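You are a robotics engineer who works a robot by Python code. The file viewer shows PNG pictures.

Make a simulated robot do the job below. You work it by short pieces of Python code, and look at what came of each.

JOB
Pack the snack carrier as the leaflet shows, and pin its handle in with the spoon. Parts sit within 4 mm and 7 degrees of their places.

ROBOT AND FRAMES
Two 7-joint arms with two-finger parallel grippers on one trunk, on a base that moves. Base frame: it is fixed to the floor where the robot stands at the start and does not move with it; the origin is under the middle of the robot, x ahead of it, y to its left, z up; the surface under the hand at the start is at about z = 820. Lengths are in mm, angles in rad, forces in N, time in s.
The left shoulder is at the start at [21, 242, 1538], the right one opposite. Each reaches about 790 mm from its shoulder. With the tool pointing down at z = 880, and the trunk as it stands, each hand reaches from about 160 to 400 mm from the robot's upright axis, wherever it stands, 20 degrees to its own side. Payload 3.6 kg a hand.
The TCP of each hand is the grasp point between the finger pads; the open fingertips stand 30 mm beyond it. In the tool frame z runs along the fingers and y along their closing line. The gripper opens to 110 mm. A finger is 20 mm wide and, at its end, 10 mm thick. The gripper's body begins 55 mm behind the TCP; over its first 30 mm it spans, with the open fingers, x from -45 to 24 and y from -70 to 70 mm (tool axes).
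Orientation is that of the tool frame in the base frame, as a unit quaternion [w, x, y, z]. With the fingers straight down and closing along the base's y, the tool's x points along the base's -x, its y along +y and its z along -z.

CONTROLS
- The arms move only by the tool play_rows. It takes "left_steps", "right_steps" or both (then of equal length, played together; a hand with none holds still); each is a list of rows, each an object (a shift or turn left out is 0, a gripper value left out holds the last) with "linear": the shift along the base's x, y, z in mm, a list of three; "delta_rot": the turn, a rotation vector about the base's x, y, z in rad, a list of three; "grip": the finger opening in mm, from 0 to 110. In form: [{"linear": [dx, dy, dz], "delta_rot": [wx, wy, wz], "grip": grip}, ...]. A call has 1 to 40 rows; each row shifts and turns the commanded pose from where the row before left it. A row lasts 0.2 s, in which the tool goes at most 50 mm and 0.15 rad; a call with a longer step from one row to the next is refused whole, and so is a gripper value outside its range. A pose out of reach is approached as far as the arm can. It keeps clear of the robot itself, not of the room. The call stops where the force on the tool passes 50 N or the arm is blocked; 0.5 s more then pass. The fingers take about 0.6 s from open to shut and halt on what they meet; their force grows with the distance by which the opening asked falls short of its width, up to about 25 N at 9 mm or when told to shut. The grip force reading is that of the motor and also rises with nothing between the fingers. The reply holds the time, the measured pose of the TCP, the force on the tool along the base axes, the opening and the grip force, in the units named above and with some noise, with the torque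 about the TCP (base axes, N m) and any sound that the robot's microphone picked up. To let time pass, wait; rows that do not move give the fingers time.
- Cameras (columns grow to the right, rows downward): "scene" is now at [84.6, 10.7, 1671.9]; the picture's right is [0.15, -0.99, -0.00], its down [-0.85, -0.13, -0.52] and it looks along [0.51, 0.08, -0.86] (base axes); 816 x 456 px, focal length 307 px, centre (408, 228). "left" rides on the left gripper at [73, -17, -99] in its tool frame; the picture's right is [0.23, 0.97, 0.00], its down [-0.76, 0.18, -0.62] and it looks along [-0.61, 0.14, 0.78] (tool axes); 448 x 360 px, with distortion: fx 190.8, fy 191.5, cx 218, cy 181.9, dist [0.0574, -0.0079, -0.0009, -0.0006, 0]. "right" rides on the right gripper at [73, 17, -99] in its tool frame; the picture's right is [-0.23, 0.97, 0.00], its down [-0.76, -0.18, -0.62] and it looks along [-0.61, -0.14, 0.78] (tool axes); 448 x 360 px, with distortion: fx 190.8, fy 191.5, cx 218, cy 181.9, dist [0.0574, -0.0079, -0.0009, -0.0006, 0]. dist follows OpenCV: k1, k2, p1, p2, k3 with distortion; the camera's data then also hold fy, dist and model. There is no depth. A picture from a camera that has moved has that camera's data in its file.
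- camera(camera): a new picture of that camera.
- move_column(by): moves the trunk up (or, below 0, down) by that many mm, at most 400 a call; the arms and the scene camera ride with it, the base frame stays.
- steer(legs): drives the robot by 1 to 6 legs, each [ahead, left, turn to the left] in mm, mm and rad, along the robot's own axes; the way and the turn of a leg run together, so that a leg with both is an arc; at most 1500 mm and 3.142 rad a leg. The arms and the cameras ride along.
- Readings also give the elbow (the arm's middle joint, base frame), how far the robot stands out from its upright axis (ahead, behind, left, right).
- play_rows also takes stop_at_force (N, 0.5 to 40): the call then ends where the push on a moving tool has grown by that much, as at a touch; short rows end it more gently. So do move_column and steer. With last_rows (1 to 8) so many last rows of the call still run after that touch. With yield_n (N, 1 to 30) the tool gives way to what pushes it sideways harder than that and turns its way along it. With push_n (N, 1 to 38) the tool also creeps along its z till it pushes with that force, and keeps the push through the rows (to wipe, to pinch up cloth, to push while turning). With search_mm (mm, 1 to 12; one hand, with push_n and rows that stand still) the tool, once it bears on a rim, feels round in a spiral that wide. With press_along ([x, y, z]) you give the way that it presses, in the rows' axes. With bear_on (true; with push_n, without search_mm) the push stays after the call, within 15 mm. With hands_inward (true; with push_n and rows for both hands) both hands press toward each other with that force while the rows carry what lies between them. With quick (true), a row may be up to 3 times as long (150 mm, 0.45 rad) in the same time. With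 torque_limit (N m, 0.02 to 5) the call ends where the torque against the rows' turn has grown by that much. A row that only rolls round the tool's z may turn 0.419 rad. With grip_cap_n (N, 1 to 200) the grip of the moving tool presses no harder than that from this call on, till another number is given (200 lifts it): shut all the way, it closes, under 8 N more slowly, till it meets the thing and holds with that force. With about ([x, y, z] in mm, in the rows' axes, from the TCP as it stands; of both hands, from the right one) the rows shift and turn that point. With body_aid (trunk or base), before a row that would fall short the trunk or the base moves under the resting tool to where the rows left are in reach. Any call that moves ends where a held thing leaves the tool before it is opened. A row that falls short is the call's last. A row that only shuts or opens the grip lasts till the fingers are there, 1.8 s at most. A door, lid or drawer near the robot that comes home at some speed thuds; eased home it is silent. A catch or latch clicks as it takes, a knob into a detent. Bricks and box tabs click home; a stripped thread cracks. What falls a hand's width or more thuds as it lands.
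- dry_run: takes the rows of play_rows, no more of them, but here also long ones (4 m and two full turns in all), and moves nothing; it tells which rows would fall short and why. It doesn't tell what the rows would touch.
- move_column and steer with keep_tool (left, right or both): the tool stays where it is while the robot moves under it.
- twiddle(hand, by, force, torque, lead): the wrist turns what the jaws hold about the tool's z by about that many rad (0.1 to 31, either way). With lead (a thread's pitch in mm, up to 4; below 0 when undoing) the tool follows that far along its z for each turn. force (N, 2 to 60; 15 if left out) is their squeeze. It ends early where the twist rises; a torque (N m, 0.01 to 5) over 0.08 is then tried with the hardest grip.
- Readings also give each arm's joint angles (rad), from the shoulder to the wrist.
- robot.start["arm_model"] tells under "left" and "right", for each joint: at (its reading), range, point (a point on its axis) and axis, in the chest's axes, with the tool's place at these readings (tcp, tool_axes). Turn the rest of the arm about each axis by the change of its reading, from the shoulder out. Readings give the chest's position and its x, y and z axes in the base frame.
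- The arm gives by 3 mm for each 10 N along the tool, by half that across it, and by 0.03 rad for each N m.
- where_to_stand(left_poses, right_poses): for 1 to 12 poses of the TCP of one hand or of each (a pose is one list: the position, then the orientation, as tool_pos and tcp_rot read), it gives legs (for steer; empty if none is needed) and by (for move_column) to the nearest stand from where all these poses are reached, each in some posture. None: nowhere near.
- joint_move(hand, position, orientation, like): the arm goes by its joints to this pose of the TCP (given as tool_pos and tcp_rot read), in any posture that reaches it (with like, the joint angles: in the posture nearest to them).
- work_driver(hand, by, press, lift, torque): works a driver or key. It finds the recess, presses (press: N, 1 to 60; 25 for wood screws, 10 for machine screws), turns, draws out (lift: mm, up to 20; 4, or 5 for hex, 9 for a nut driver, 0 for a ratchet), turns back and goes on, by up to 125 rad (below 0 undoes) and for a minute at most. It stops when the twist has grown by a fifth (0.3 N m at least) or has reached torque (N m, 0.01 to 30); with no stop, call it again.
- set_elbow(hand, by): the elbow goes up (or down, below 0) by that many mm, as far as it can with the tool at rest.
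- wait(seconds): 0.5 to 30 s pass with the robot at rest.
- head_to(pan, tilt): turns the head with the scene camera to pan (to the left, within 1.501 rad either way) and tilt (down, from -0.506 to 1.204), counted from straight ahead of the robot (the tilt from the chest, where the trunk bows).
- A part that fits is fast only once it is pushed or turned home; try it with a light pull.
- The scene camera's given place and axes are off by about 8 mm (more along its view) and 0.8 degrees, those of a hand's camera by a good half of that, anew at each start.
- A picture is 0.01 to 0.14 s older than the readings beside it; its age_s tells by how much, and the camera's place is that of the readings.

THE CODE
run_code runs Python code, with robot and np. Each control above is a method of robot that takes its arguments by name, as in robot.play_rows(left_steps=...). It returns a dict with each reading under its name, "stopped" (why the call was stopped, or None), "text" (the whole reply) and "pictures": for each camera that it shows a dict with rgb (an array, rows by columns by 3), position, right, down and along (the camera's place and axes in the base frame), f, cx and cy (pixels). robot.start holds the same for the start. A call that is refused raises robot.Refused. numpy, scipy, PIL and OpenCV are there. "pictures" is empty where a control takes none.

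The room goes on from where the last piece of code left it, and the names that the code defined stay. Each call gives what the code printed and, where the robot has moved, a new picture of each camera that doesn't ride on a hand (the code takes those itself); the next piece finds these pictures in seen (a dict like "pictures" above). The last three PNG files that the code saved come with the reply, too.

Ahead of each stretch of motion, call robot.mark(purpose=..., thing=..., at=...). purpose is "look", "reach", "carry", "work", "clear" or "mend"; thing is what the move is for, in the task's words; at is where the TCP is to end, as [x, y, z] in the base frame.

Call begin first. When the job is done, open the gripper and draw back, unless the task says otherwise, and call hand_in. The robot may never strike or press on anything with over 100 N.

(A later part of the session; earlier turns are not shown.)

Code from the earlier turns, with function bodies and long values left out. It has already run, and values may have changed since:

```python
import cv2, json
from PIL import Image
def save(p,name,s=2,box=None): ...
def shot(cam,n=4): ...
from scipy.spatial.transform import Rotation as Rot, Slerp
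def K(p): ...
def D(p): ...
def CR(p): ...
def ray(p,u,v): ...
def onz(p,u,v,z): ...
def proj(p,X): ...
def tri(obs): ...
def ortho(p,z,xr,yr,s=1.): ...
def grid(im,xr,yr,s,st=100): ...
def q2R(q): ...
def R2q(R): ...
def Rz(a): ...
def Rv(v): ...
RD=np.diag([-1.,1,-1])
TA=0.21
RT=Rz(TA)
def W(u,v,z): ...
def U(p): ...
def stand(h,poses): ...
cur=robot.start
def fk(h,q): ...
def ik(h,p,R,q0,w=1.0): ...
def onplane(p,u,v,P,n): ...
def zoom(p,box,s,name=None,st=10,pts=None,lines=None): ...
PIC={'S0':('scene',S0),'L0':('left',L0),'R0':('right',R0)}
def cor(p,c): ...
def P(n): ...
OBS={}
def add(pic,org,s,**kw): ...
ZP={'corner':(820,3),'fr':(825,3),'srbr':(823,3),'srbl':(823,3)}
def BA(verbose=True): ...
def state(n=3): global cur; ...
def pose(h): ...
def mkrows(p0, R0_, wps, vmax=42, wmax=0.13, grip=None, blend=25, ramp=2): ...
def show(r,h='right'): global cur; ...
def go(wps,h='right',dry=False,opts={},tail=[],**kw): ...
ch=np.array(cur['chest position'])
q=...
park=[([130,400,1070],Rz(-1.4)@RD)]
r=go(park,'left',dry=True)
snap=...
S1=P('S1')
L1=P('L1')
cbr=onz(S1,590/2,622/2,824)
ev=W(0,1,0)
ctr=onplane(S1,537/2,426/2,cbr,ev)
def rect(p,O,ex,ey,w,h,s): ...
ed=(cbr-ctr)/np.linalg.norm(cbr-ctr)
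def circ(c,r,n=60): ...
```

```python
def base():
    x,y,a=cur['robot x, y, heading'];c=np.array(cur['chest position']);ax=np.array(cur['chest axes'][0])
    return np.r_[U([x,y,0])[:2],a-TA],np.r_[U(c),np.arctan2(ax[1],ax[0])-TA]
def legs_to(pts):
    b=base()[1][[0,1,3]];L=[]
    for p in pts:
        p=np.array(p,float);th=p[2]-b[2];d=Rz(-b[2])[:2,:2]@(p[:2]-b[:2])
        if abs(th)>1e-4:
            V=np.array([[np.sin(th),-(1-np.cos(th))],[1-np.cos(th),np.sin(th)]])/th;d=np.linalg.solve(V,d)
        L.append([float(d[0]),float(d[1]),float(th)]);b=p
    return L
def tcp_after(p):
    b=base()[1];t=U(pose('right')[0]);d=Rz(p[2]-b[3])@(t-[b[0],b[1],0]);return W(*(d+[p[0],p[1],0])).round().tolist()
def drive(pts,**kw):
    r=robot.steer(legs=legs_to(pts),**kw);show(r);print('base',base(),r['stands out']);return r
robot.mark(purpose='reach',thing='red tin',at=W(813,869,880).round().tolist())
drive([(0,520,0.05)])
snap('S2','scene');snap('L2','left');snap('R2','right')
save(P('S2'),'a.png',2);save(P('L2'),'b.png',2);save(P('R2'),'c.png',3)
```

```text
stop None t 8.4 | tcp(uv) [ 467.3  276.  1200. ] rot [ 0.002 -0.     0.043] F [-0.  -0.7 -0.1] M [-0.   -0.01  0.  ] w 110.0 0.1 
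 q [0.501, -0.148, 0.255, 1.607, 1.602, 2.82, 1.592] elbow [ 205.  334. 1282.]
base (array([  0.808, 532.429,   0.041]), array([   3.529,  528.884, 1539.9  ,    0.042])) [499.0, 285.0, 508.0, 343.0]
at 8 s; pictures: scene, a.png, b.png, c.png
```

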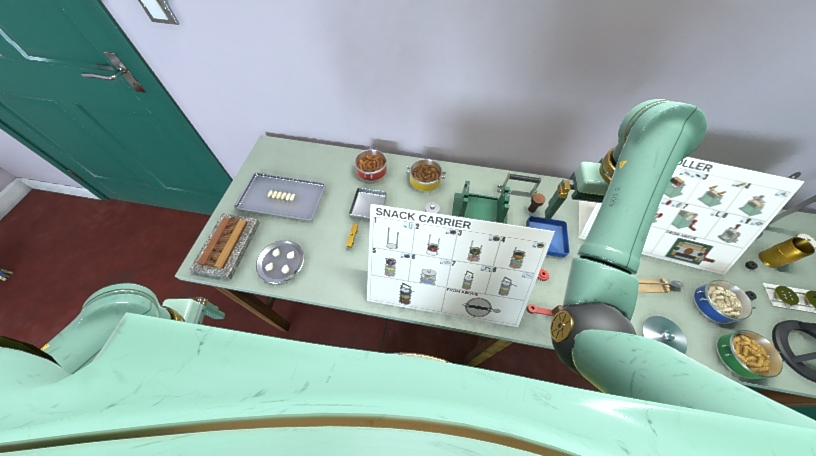

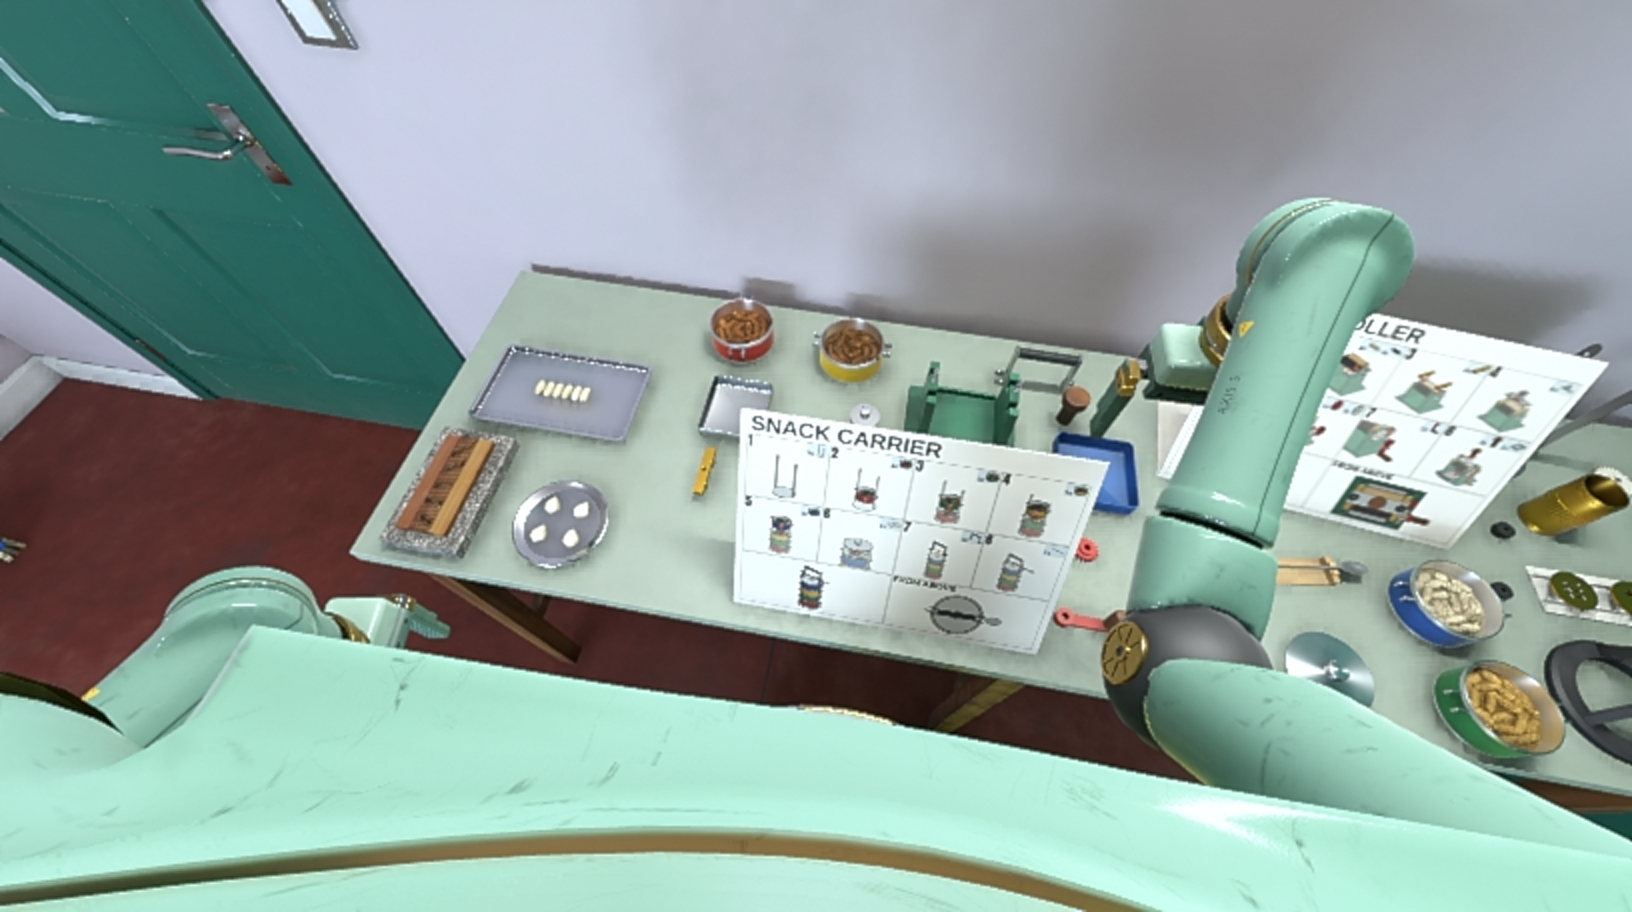

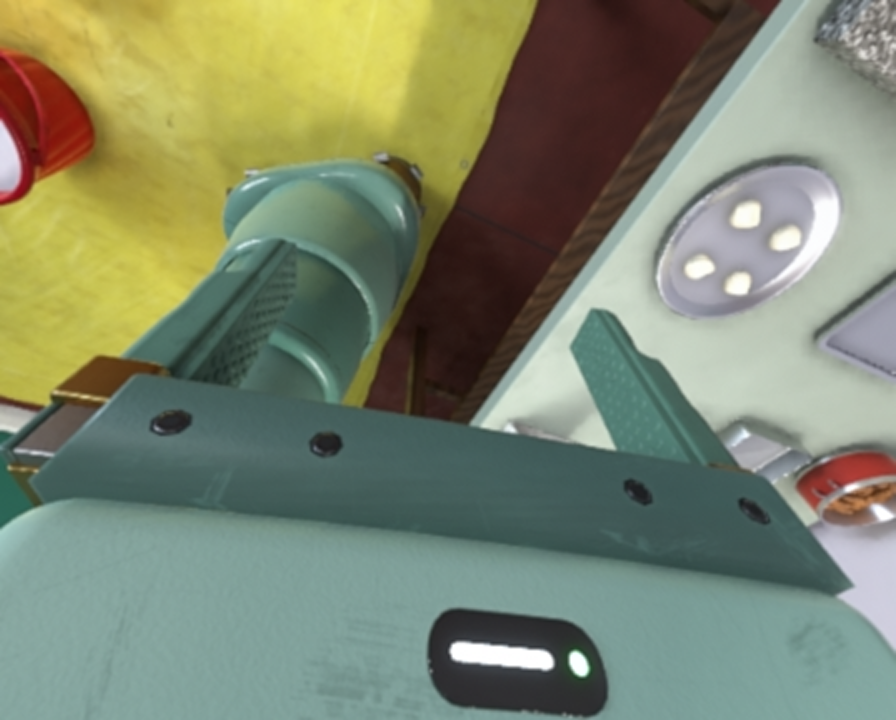

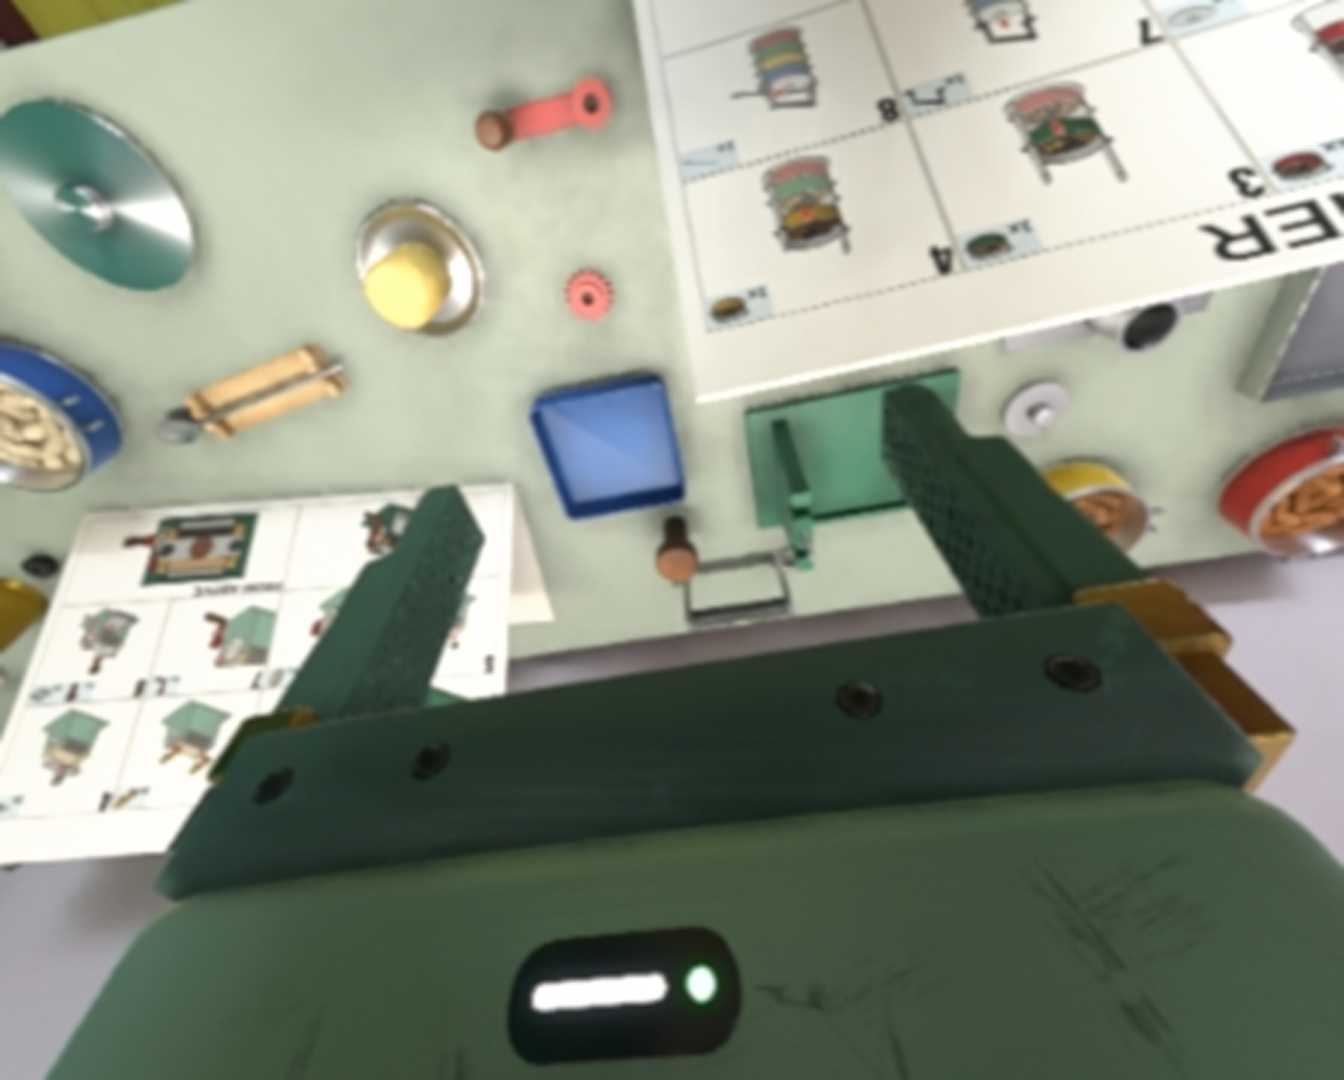

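```python
S2,L2,R2=P('S2'),P('L2'),P('R2')
print('bucket foot',U(onz(L2,94/2,130/2,0)),U(onz(L2,80/2,100/2,0)),U(onz(L2,85/2,155/2,0)),'rim',[U(onz(L2,33/2,160/2,z)) for z in(200,300)])
print('thing',U(onz(S2,12,275,0)),'left leg',U(onz(S2,578/2,660/2,0)),'mid leg',U(onz(S2,935/2,722/2,0)),U(onz(L2,420/2,328/2,0)))
print('corners',U(onz(S2,350/2,552/2,820)),U(onz(S2,524/2,270/2,820)),'wall',U(onz(S2,400/2,425/2,0)),U(onz(S2,66/2,378/2,0)))
print('leaflet',U(onz(S2,734/2,602/2,824)),U(onz(S2,741/2,409/2,1086)),U(onz(S2,1108/2,462/2,1086)))
zoom(S2,(345,140,455,220),14,'a.png');zoom(S1,(125,155,240,220),14,'b.png');zoom(S2,(630,190,816,390),7,'c.png');
```

```text
bucket foot [-621.793  469.197    0.   ] [-645.384  525.381    0.   ] [-646.887  394.466    0.   ] rim [array([-619.263,  437.26 ,  200.   ]), array([-546.567,  495.486,  300.   ])]
thing [ 284.033 2909.642    0.   ] left leg [ 316.673 1224.849    0.   ] mid leg [355.516 284.311   0.   ] [362.971 282.981   0.   ]
corners [ 282.677 1280.903  820.   ] [ 881.711 1286.829  820.   ] wall [ 897.036 2082.176    0.   ] [ 840.419 3292.162    0.   ]
leaflet [323.555 705.763 824.   ] [ 474.19  708.98 1086.  ] [ 488.044  291.773 1086.   ]
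at 8 s; pictures: a.png, b.png, c.png
```

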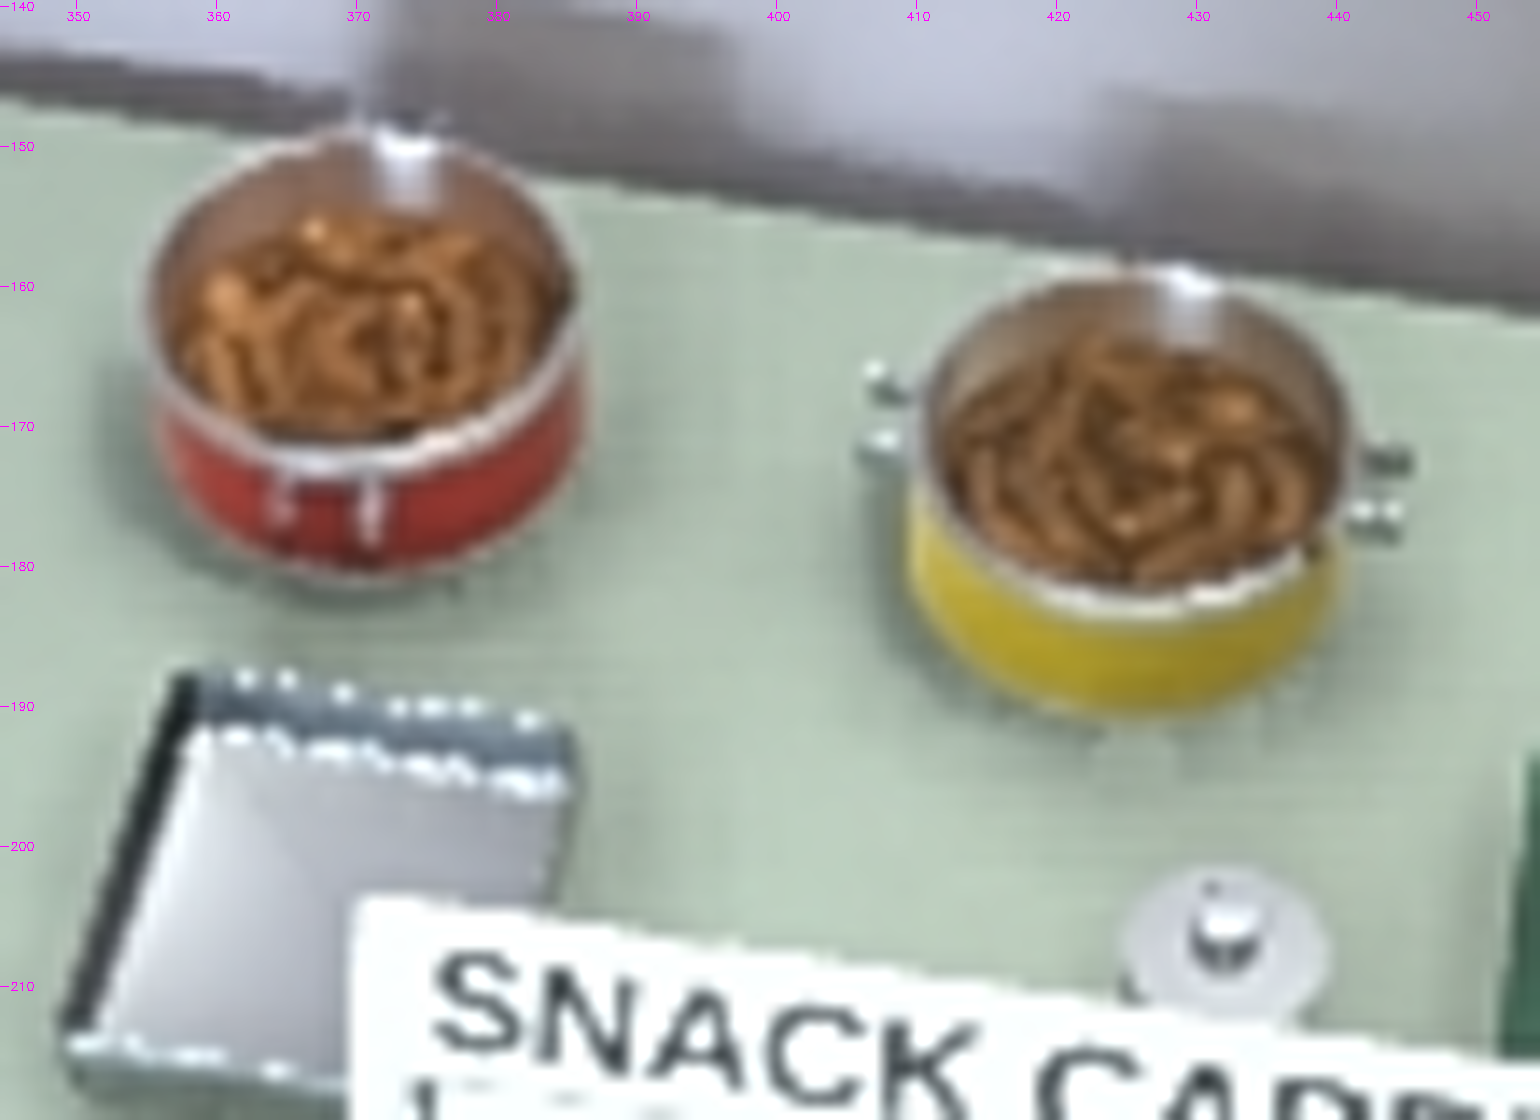

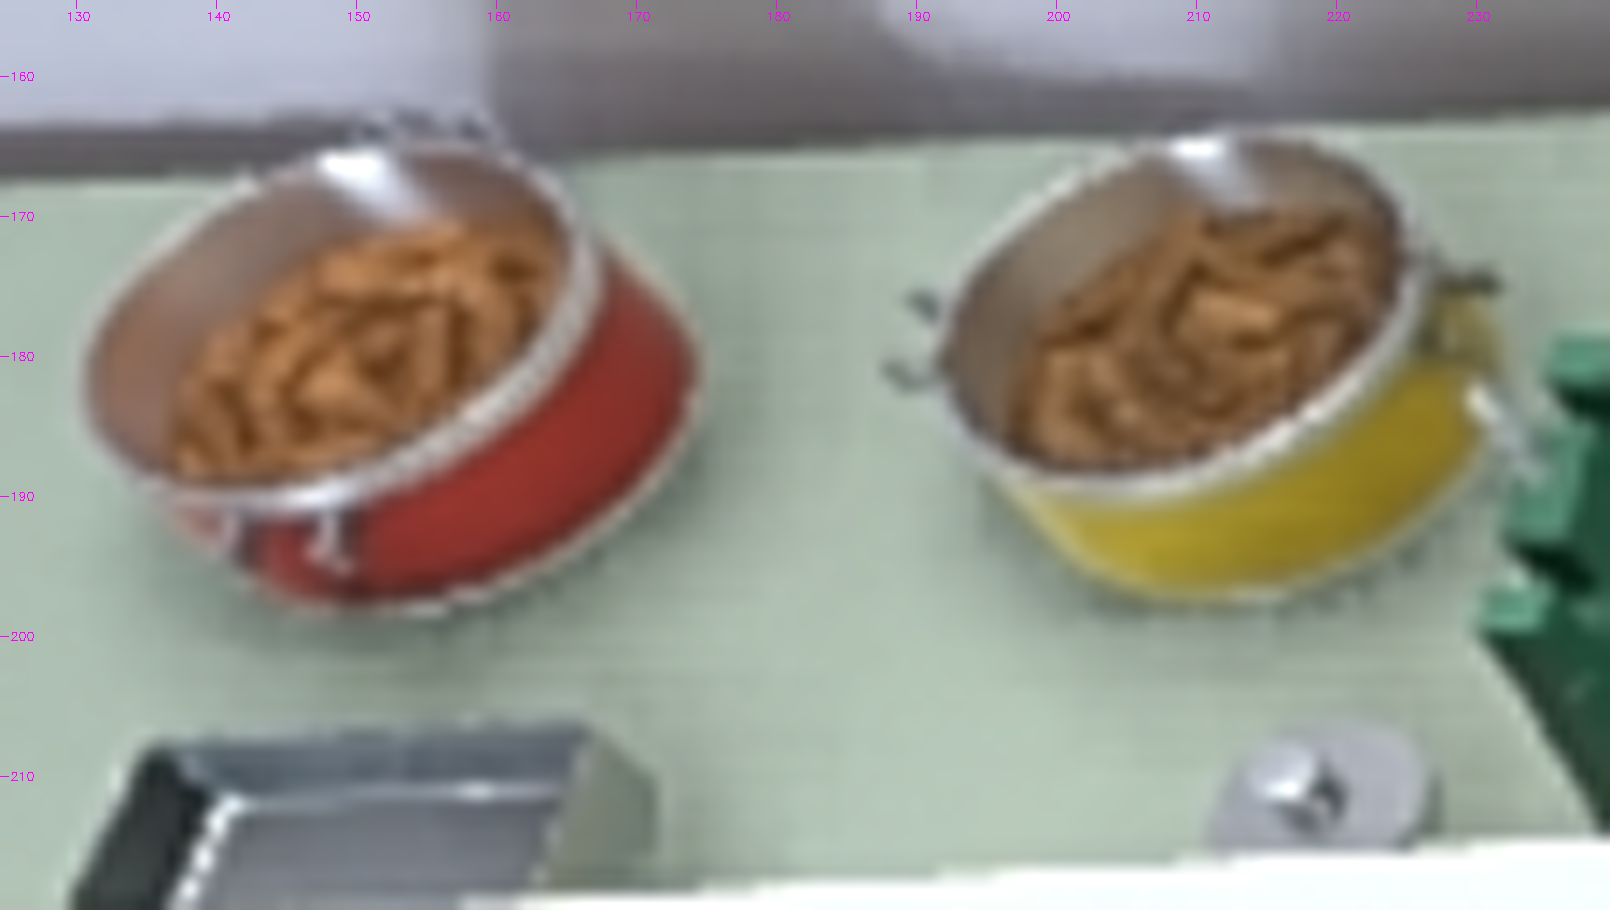

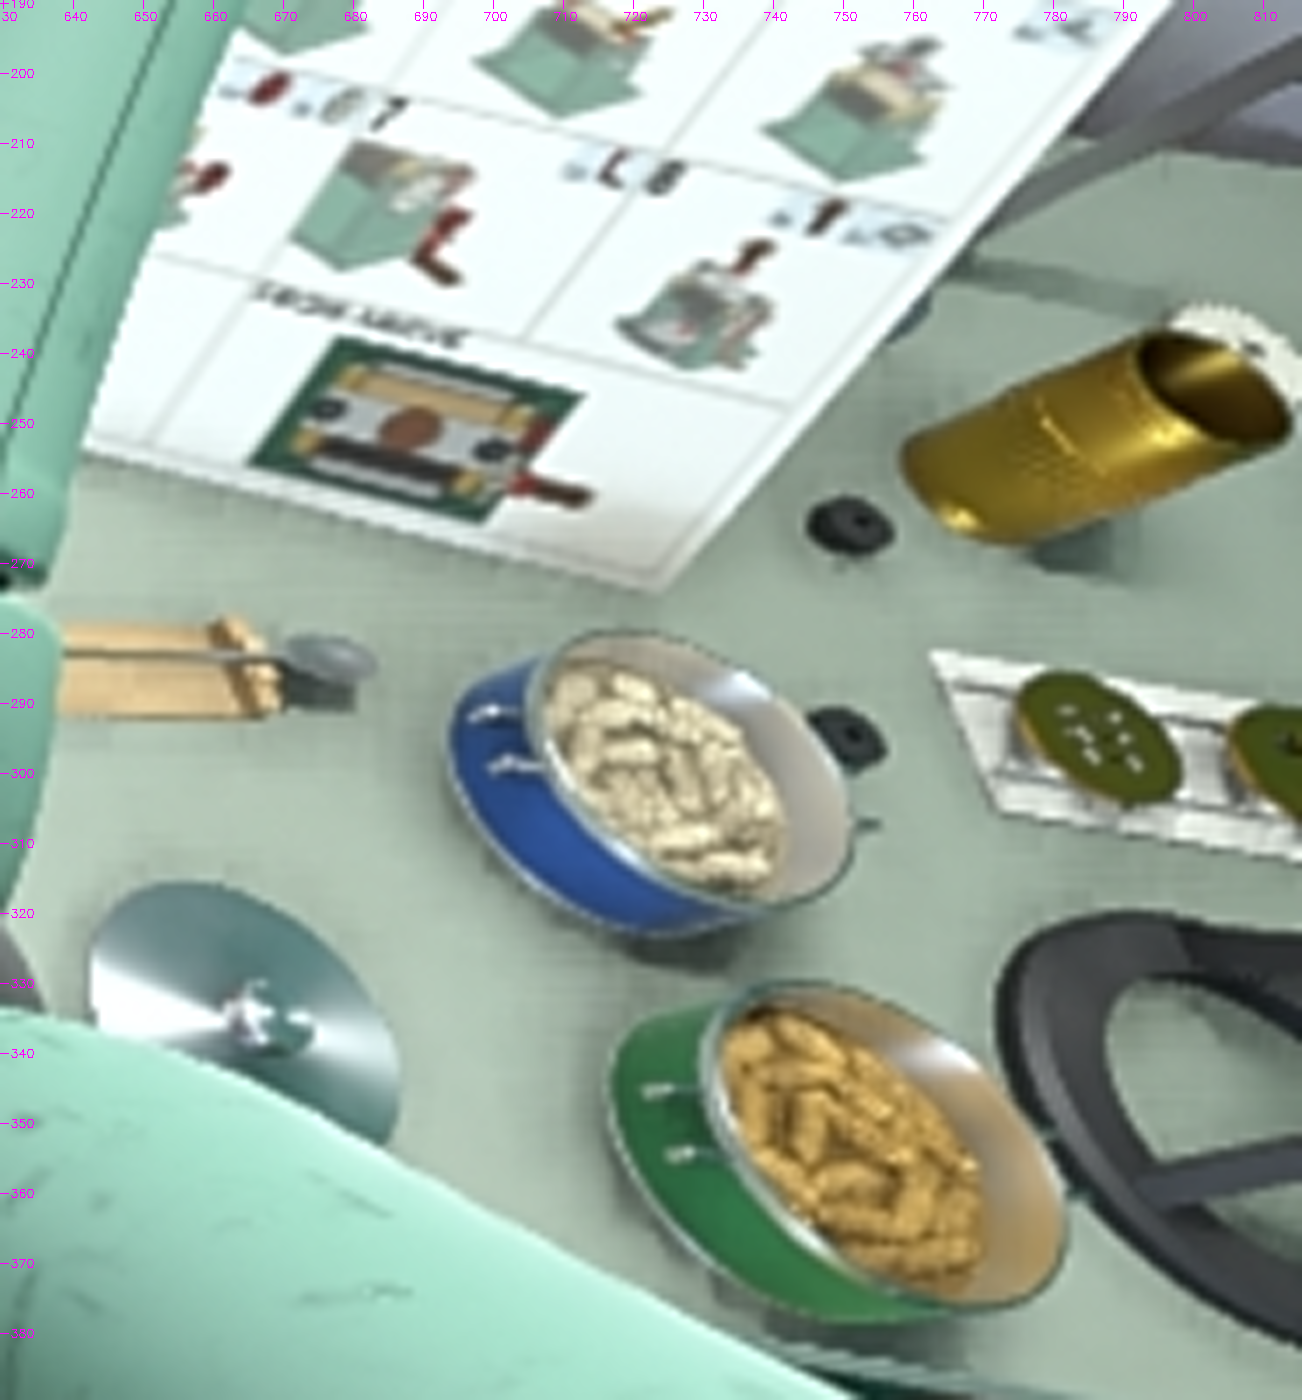

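```python
add('S2',(630,190),7,k2=(857,522),k1=(850,735),bLf=(470,716),bLn=(491,768),bRn=(880,825),gLf=(644,1091),gLn=(668,1156),brass=(1215,388),srbr=(662,590))
add('S2',(345,140),14,rNl=(279,524),rNr=(371,536),rFr=(441,118),yLf=(870,385),yLn=(862,450),yRf=(1410,464),yRn=(1402,528),trayFR=(577,728),trayFL=(178,672))
add('S1',(125,155),14,rNl=(232,560),rNr=(333,562),rFr=(462,118),rFl=(365,122),yLf=(908,302),yLn=(888,376),yRf=(1500,280),trayFR=(590,720),trayFL=(150,745))
add('S2',(0,0),2,crank=(1064,618),gear=(1087,549),scTR=(1108,462),scTL=(741,409),scBR=(1038,653),srTR=(1607,362),BL=(524,270))
add('S1',(0,0),2,scTR=(537,426),scTL=(147,449),scBR=(591,622),srTR=(1021,246),BL=(62,346))
add('R2',(0,0),3,crank=(591,104),gear=(588,298),scTR=(697,403),tip=(346,365),srbl=(514,483),srbr=(83,512),k2=(39,566),bLn=(78,398),bLf=(103,424))
add('L1',(0,0),3,scBR=(826,429),scTR=(1340,880))
OBS['scTR'].pop('L1')
ZP['BL']=(820,3)
BA()
zs=868
Image.fromarray(np.vstack([grid(ortho(P(n),zs,(530,730),(670,1070),3),(530,730),(670,1070),3,50) for n in('S1','S2')])).save('a.png')
```

```text
gLn [ 364.9 -218.7  855. ] {'R0': 0.1, 'S0': 0.8, 'S2': 0.5}
gLf [ 387.5 -216.8  853.3] {'R0': 0.1, 'L0': 0.4, 'S0': 0.4, 'S2': 0.8}
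gRn [ 376.8 -355.8  854.1] {'R0': 0.0, 'S0': 0.0}
gRf [ 398.7 -353.5  855.4] {'R0': 0.2, 'S0': 0.3}
bLn [ 505.2 -195.7  855.4] {'R0': 0.4, 'L0': 0.2, 'S0': 0.1, 'S2': 0.4, 'R2': 0.0}
bLf [ 527.8 -195.   855.6] {'R0': 0.3, 'L0': 1.7, 'S0': 0.4, 'S2': 1.0, 'R2': 0.2}
bRn [ 506.9 -331.7  860.5] {'R0': 0.2, 'L0': 0.0, 'S0': 1.0, 'S2': 0.3}
bRf [ 528.4 -331.2  860.4] {'R0': 0.1, 'L0': 0.3, 'S0': 0.9}
tip [521.9   4.1 832. ] {'R0': 0.3, 'L0': 0.7, 'S0': 1.0, 'R2': 1.3}
k1 [ 560.5 -366.5  831.2] {'R0': 0.3, 'L0': 0.2, 'S0': 0.2, 'S2': 0.3}
k2 [ 665.2 -405.6  829.6] {'S0': 0.5, 'R0': 0.6, 'L0': 0.0, 'S2': 0.4, 'R2': 0.2}
corner [ 325.6 -728.   819.4] {'S0': 0.2, 'R0': 0.1}
brass [ 702.9 -477.7  911.9] {'S0': 0.0, 'R0': 0.4, 'S2': 0.4}
fr [ 818.6 -433.4  827.8] {'S0': 1.0, 'R0': 0.8}
srbr [ 617.1 -318.9  822.3] {'R0': 0.2, 'S0': 0.5, 'L0': 1.3, 'S2': 0.7, 'R2': 0.7}
gear [507.3 215.6 827.5] {'S0': 0.7, 'L0': 0.5, 'S2': 0.4, 'R2': 0.4}
crank [396.6 249.2 828.6] {'S0': 0.3, 'L0': 0.1, 'S2': 0.8, 'R2': 0.8}
srbl [659.9  98.4 822.1] {'S0': 0.1, 'L0': 0.2, 'R2': 0.1}
rNl [732.  819.  858.1] {'S2': 0.4, 'S1': 0.4}
rNr [731.3 795.9 858.5] {'S2': 0.1, 'S1': 0.1}
rFr [867.4 813.1 860.7] {'S2': 0.0, 'S1': 0.0}
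yLf [802.8 686.8 860.1] {'S2': 0.2, 'S1': 0.2}
yLn [780.4 684.3 860.6] {'S2': 0.0, 'S1': 0.0}
yRf [809.9 551.8 854. ] {'S2': 0.0, 'S1': 0.0}
trayFR [696.5 737.2 841.8] {'S2': 0.1, 'S1': 0.1}
trayFL [694.9 836.4 839.9] {'S2': 0.0, 'S1': 0.0}
scTR [ 492.1  289.3 1079.6] {'S2': 0.3, 'S1': 0.1, 'R2': 0.2}
scTL [ 478.1  709.6 1081.9] {'S2': 0.4, 'S1': 0.4}
scBR [338.6 284.2 825.2] {'S2': 0.5, 'S1': 0.3, 'L1': 0.1}
srTR [ 771.4 -336.1 1078.6] {'S2': 0.2, 'S1': 0.3}
BL [ 878.6 1276.9  821.4] {'S2': 0.5, 'S1': 0.4}
{'scene': array([-5.695, -1.274,  1.736, -0.008,  0.006, -0.015]), 'left': array([ 0.711, -0.096,  5.138, -0.002, -0.009, -0.007]), 'right': array([ 1.057, -1.743, -2.719, -0.003, -0.004,  0.002])}
at 8 s; pictures: a.png
```

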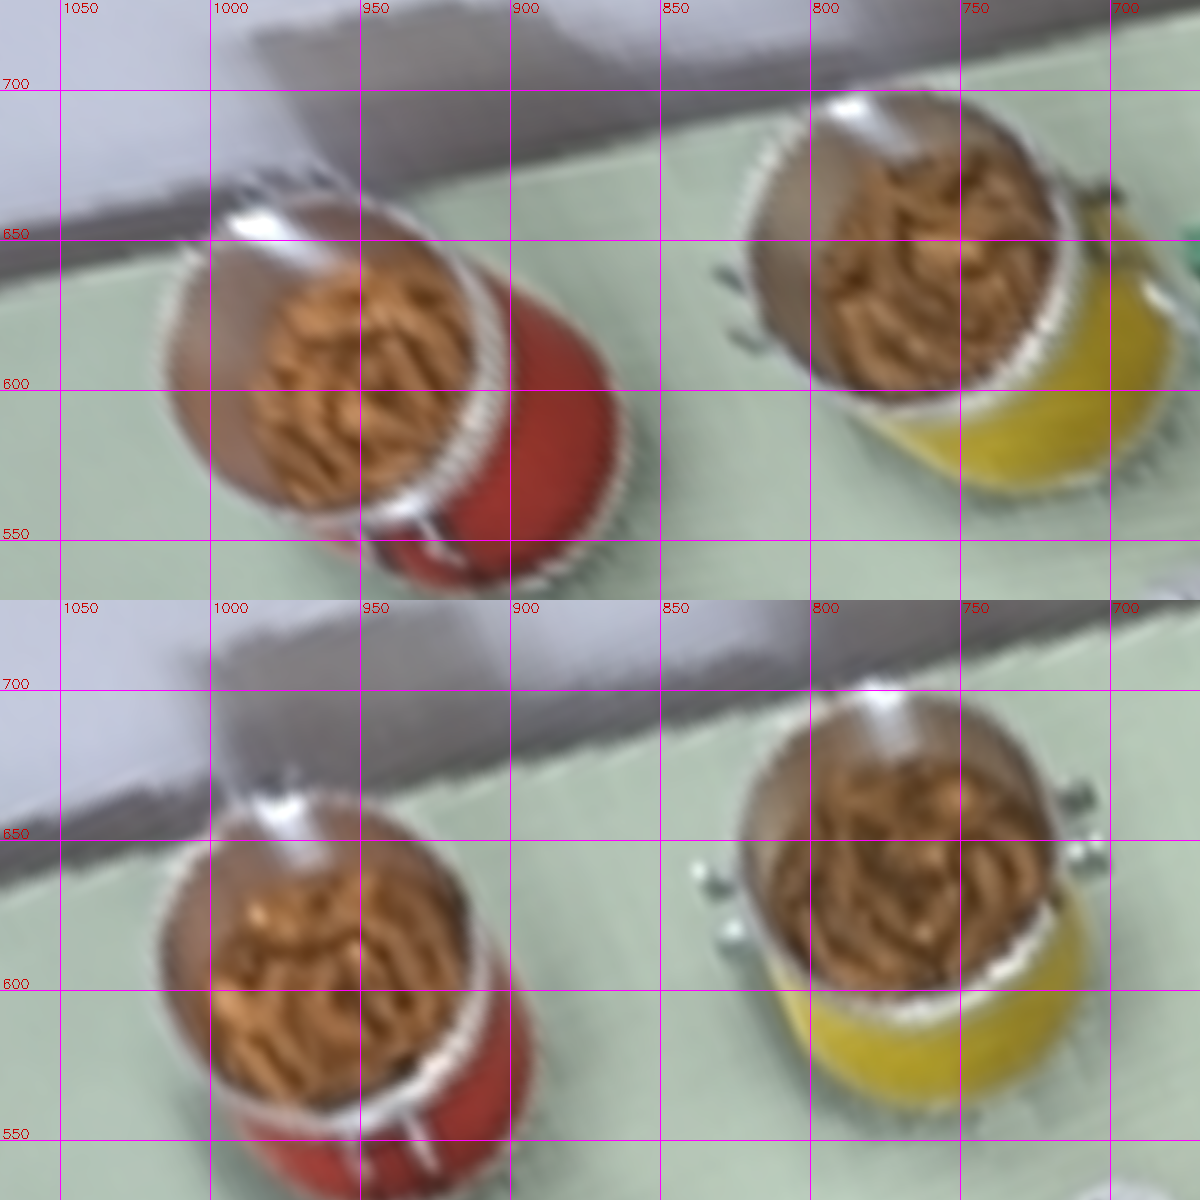

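```python
L1=P('L1')
for X,Y in[(570,1055),(600,990),(640,905),(690,830),(745,740)]:
    d=ray(L1,90+X/7,50+Y/7);o=L1['position'];t=-(o[:2]@d[:2])/(d[:2]@d[:2]);q=o+t*d;print(q,np.linalg.norm(q[:2]))
for X,Y in[(125,590),(170,500)]:
    d=ray(L1,90+X/7,50+Y/7);o=L1['position'];t=-(o[:2]@d[:2])/(d[:2]@d[:2]);q=o+t*d;print(q,np.linalg.norm(q[:2]))
def RP(psi): return RT@Rz(psi)@RD
def ikw(b,dz,p,R,q0,h='right'):
    Rb=Rz(b[2]+TA);c=W(b[0],b[1],1540+dz);q,e=ik(h,Rb.T@(p-c),Rb.T@R,q0);pts=fk(h,q)[2]@Rb.T+c;return q,e,pts@RT
q=np.array(cur['right_joint angles'])
for z in(1050,960,882,1000,1100,1190):
    q,e,pts=ikw((150,920,.75),-160,W(792,870,z),RP(.125),q);print(z,q,round(e,1),pts[3],pts[1])
```

```text
[130.691   7.85  721.507] 130.926324964853
[135.987   9.777 676.165] 136.33752084059373
[144.336  13.107 608.553] 144.93029014747572
[160.559  20.658 540.228] 161.8828467070495
[180.438  32.066 446.629] 183.26493369952794
[-123.822   70.875  573.743] 142.67141481949113
[-133.732   82.251  501.137] 157.00154172524373
1050 [0.634 0.153 0.605 1.401 1.763 2.662 1.959] 0.0 [ 519.236  846.369 1146.111] [ 328.947  756.375 1378.3  ]
960 [0.617 0.079 0.763 1.198 2.054 2.11  2.301] 0.0 [ 503.067  857.602 1138.184] [ 328.947  756.375 1378.3  ]
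882 [0.637 0.107 0.863 0.891 2.21  1.703 2.524] 0.0 [ 511.797  851.083 1142.045] [ 328.947  756.375 1378.3  ]
1000 [0.648 0.068 0.753 1.303 1.904 2.301 2.152] 0.0 [ 506.278  865.404 1144.021] [ 328.947  756.375 1378.3  ]
1100 [ 0.929 -0.064  0.964  1.467  1.32   2.525  1.712] 0.0 [ 522.351  931.254 1204.426] [ 328.947  756.375 1378.3  ]
1190 [ 1.223 -0.128  1.098  1.512  0.951  2.542  1.525] 0.0 [ 537.867  970.212 1284.251] [ 328.947  756.375 1378.3  ]
at 8 s; pictures: none, as the robot has not moved
```

```python
robot.mark(purpose='reach',thing='red tin',at=W(792,870,882).round().tolist())
drive([(133,915,0.76)])
show(robot.head_to(pan=-1.0,tilt=0.9))
snap('S3','scene');snap('L3','left');snap('R3','right')
save(P('S3'),'a.png',2);save(P('L3'),'b.png',2);save(P('R3'),'c.png',2)
```

```text
stop None t 11.4 | tcp(uv) [ 648.2 1027.5 1197.7] rot [-0.002  0.     0.753] F [0.1 0.4 0.4] M [-0.04 -0.01  0.  ] w 110.0 0.0 
 q [0.494, -0.164, 0.246, 1.627, 1.569, 2.84, 1.578] elbow [ 406.  898. 1279.]
base (array([130.577, 908.131,   0.752]), array([ 139.484,  912.98 , 1539.7  ,    0.752])) [502.0, 296.0, 504.0, 341.0]
stop None t 13.2 | tcp(uv) [ 650.1 1022.1 1196.9] rot [ 0.002 -0.     0.753] F [0.2 0.5 0.5] M [-0.03  0.01  0.02] w 110.0 0.1 
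 q [0.494, -0.164, 0.248, 1.627, 1.571, 2.84, 1.578] elbow [ 407.  896. 1278.]
at 13 s; pictures: scene, a.png, b.png, c.png
```

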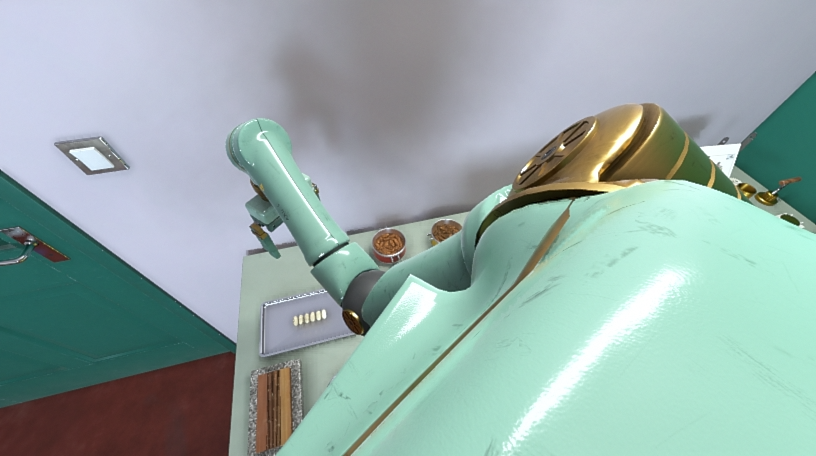

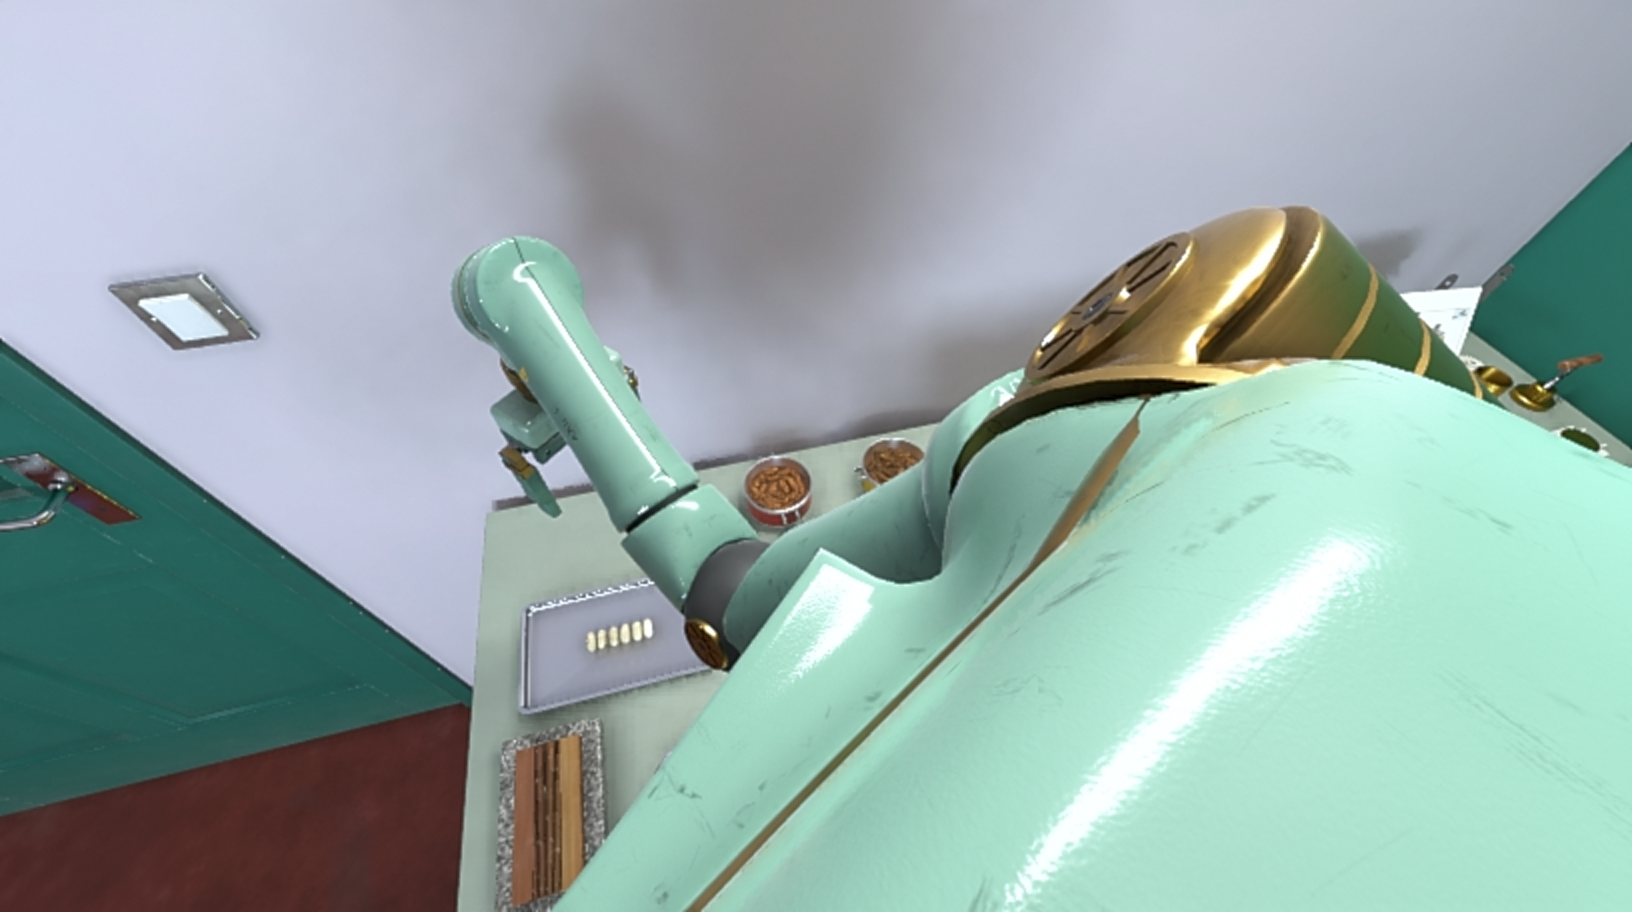

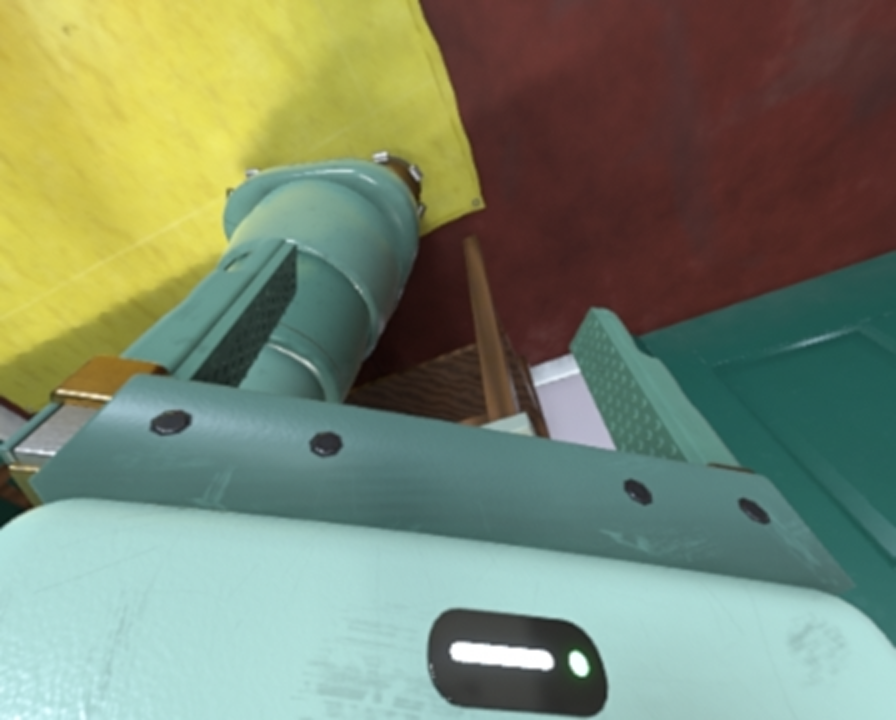

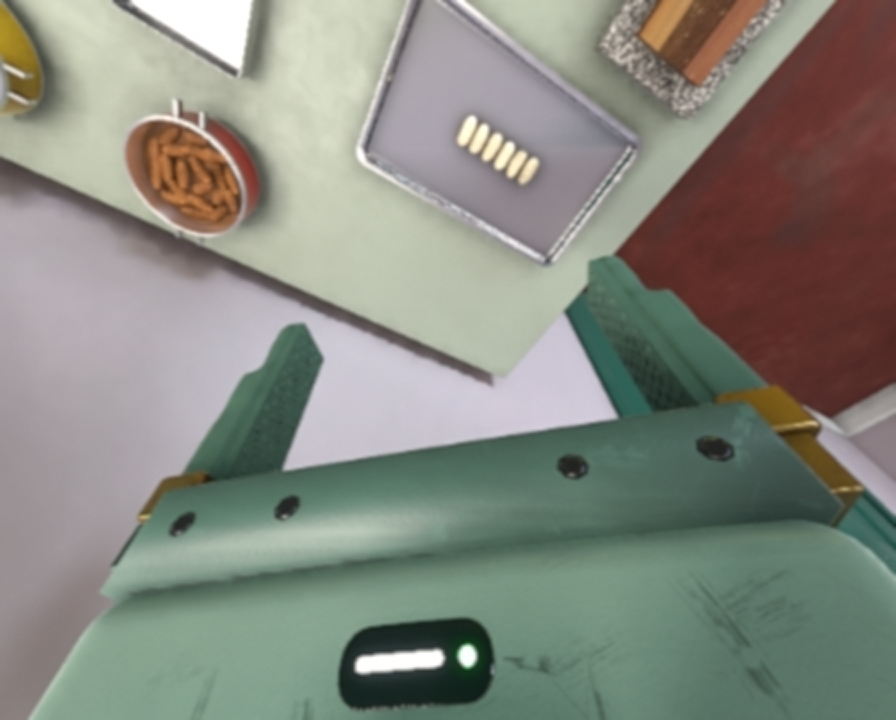

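```python
show(robot.move_column(by=-170));print(base())
wp=[(W(792,870,945),RP(.125))]
r=go(wp,dry=True)
if 'every row' in r['text']:
    go(wp,grip=26)
    snap('S4','scene');snap('R4','right')
    save(P('R4'),'b.png',3)
```

```text
stop None t 15.8 | tcp(uv) [ 648.8 1022.4 1029.6] rot [ 0.002 -0.     0.753] F [-0.5 -0.7  0.2] M [0.03 0.01 0.  ] w 110.0 0.1 
 q [0.515, -0.23, 0.311, 1.682, 1.463, 2.852, 1.48] elbow [ 396.  917. 1108.]
(array([130.69 , 907.698,   0.752]), array([ 148.426,  917.516, 1368.8  ,    0.752]))
8 every row is in reach
stop None t 18.5 | tcp(uv) [789.6 871.4 946.4] rot [-0.004  0.002  0.126] F [ 0.   0.1 -0.5] M [ 0.01  0.04 -0.03] w 26.1 0.0 
 q [0.653, 0.086, 0.75, 1.187, 2.063, 2.101, 2.32] elbow [ 494.  856. 1127.]
  > right joints allow a turn about the tool's z of: [0.698, -5.76]
at 18 s; pictures: scene, b.png
```

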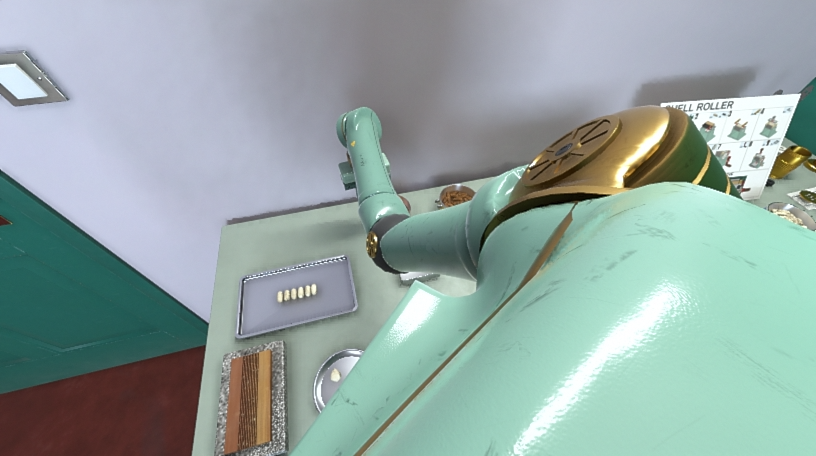

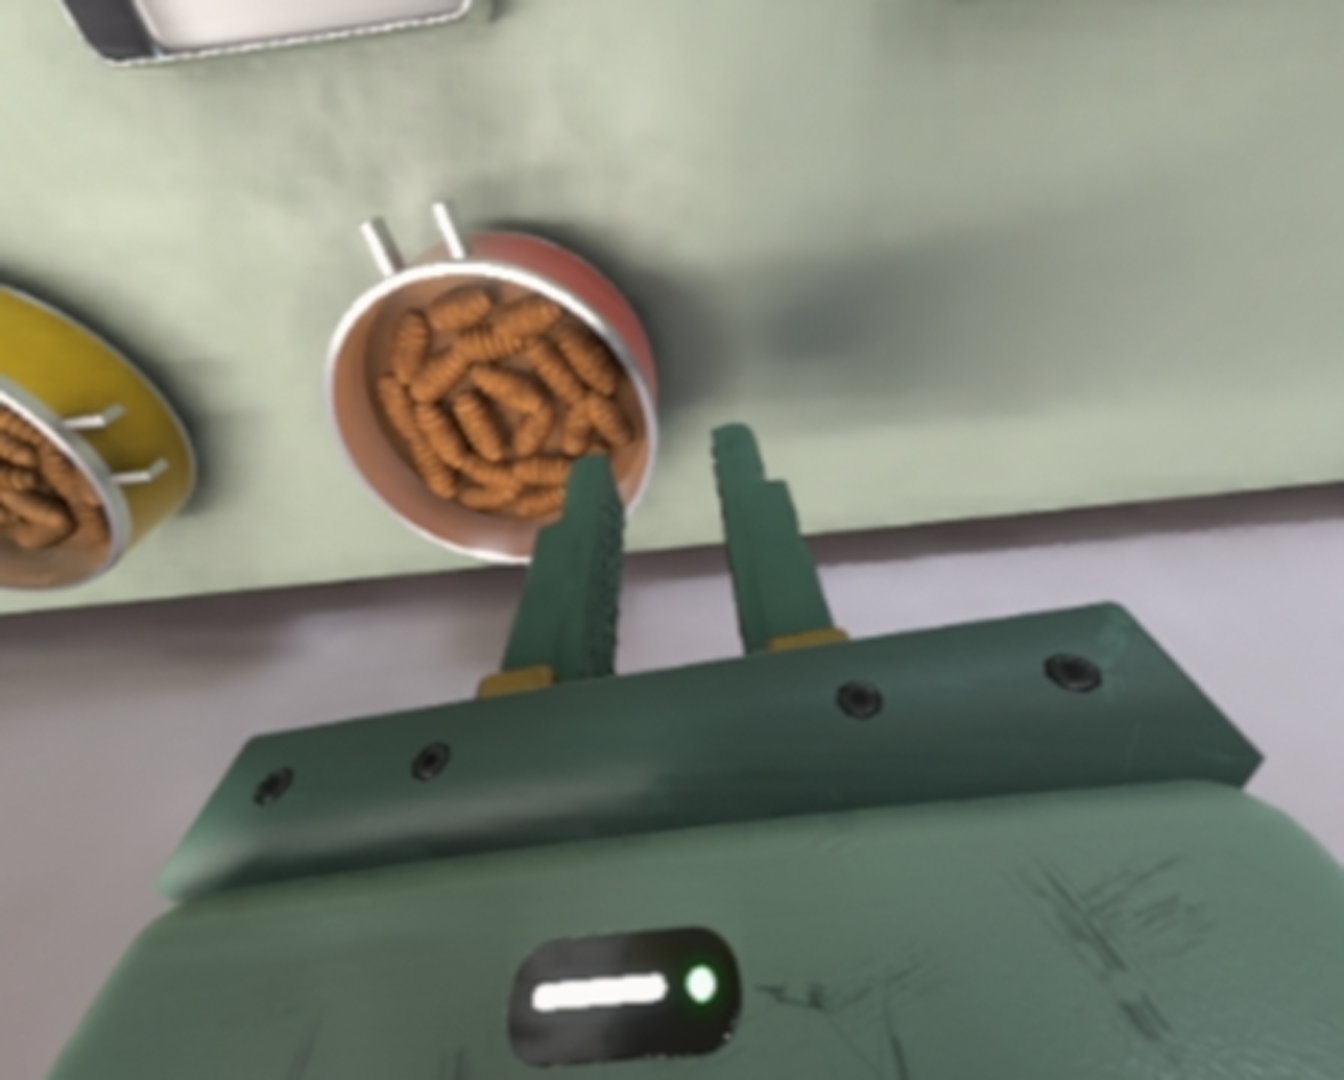

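```python
def orthoU(p,z,ur,vr,s=1.,g=None,lines=None):
    us=np.arange(ur[1],ur[0],-1/s);vs=np.arange(vr[1],vr[0],-1/s)
    V,Uu=np.meshgrid(vs,us);uv=proj(p,np.c_[Uu.ravel(),V.ravel(),np.full(V.size,z)]@RT.T).astype(np.float32)
    im=cv2.remap(p['rgb'],uv[:,0].reshape(V.shape),uv[:,1].reshape(V.shape),cv2.INTER_CUBIC)
    return grid(im,ur,vr,s,g) if g else im
Image.fromarray(np.hstack([orthoU(P(n),871,(720,880),(740,890),5,20) for n in('R3','R4')])).save('a.png')
zoom(P('R3'),(0,0,140,130),9,'b.png');zoom(P('R4'),(0,0,260,200),6,'c.png');
```

```text
at 18 s; pictures: a.png, b.png, c.png
```

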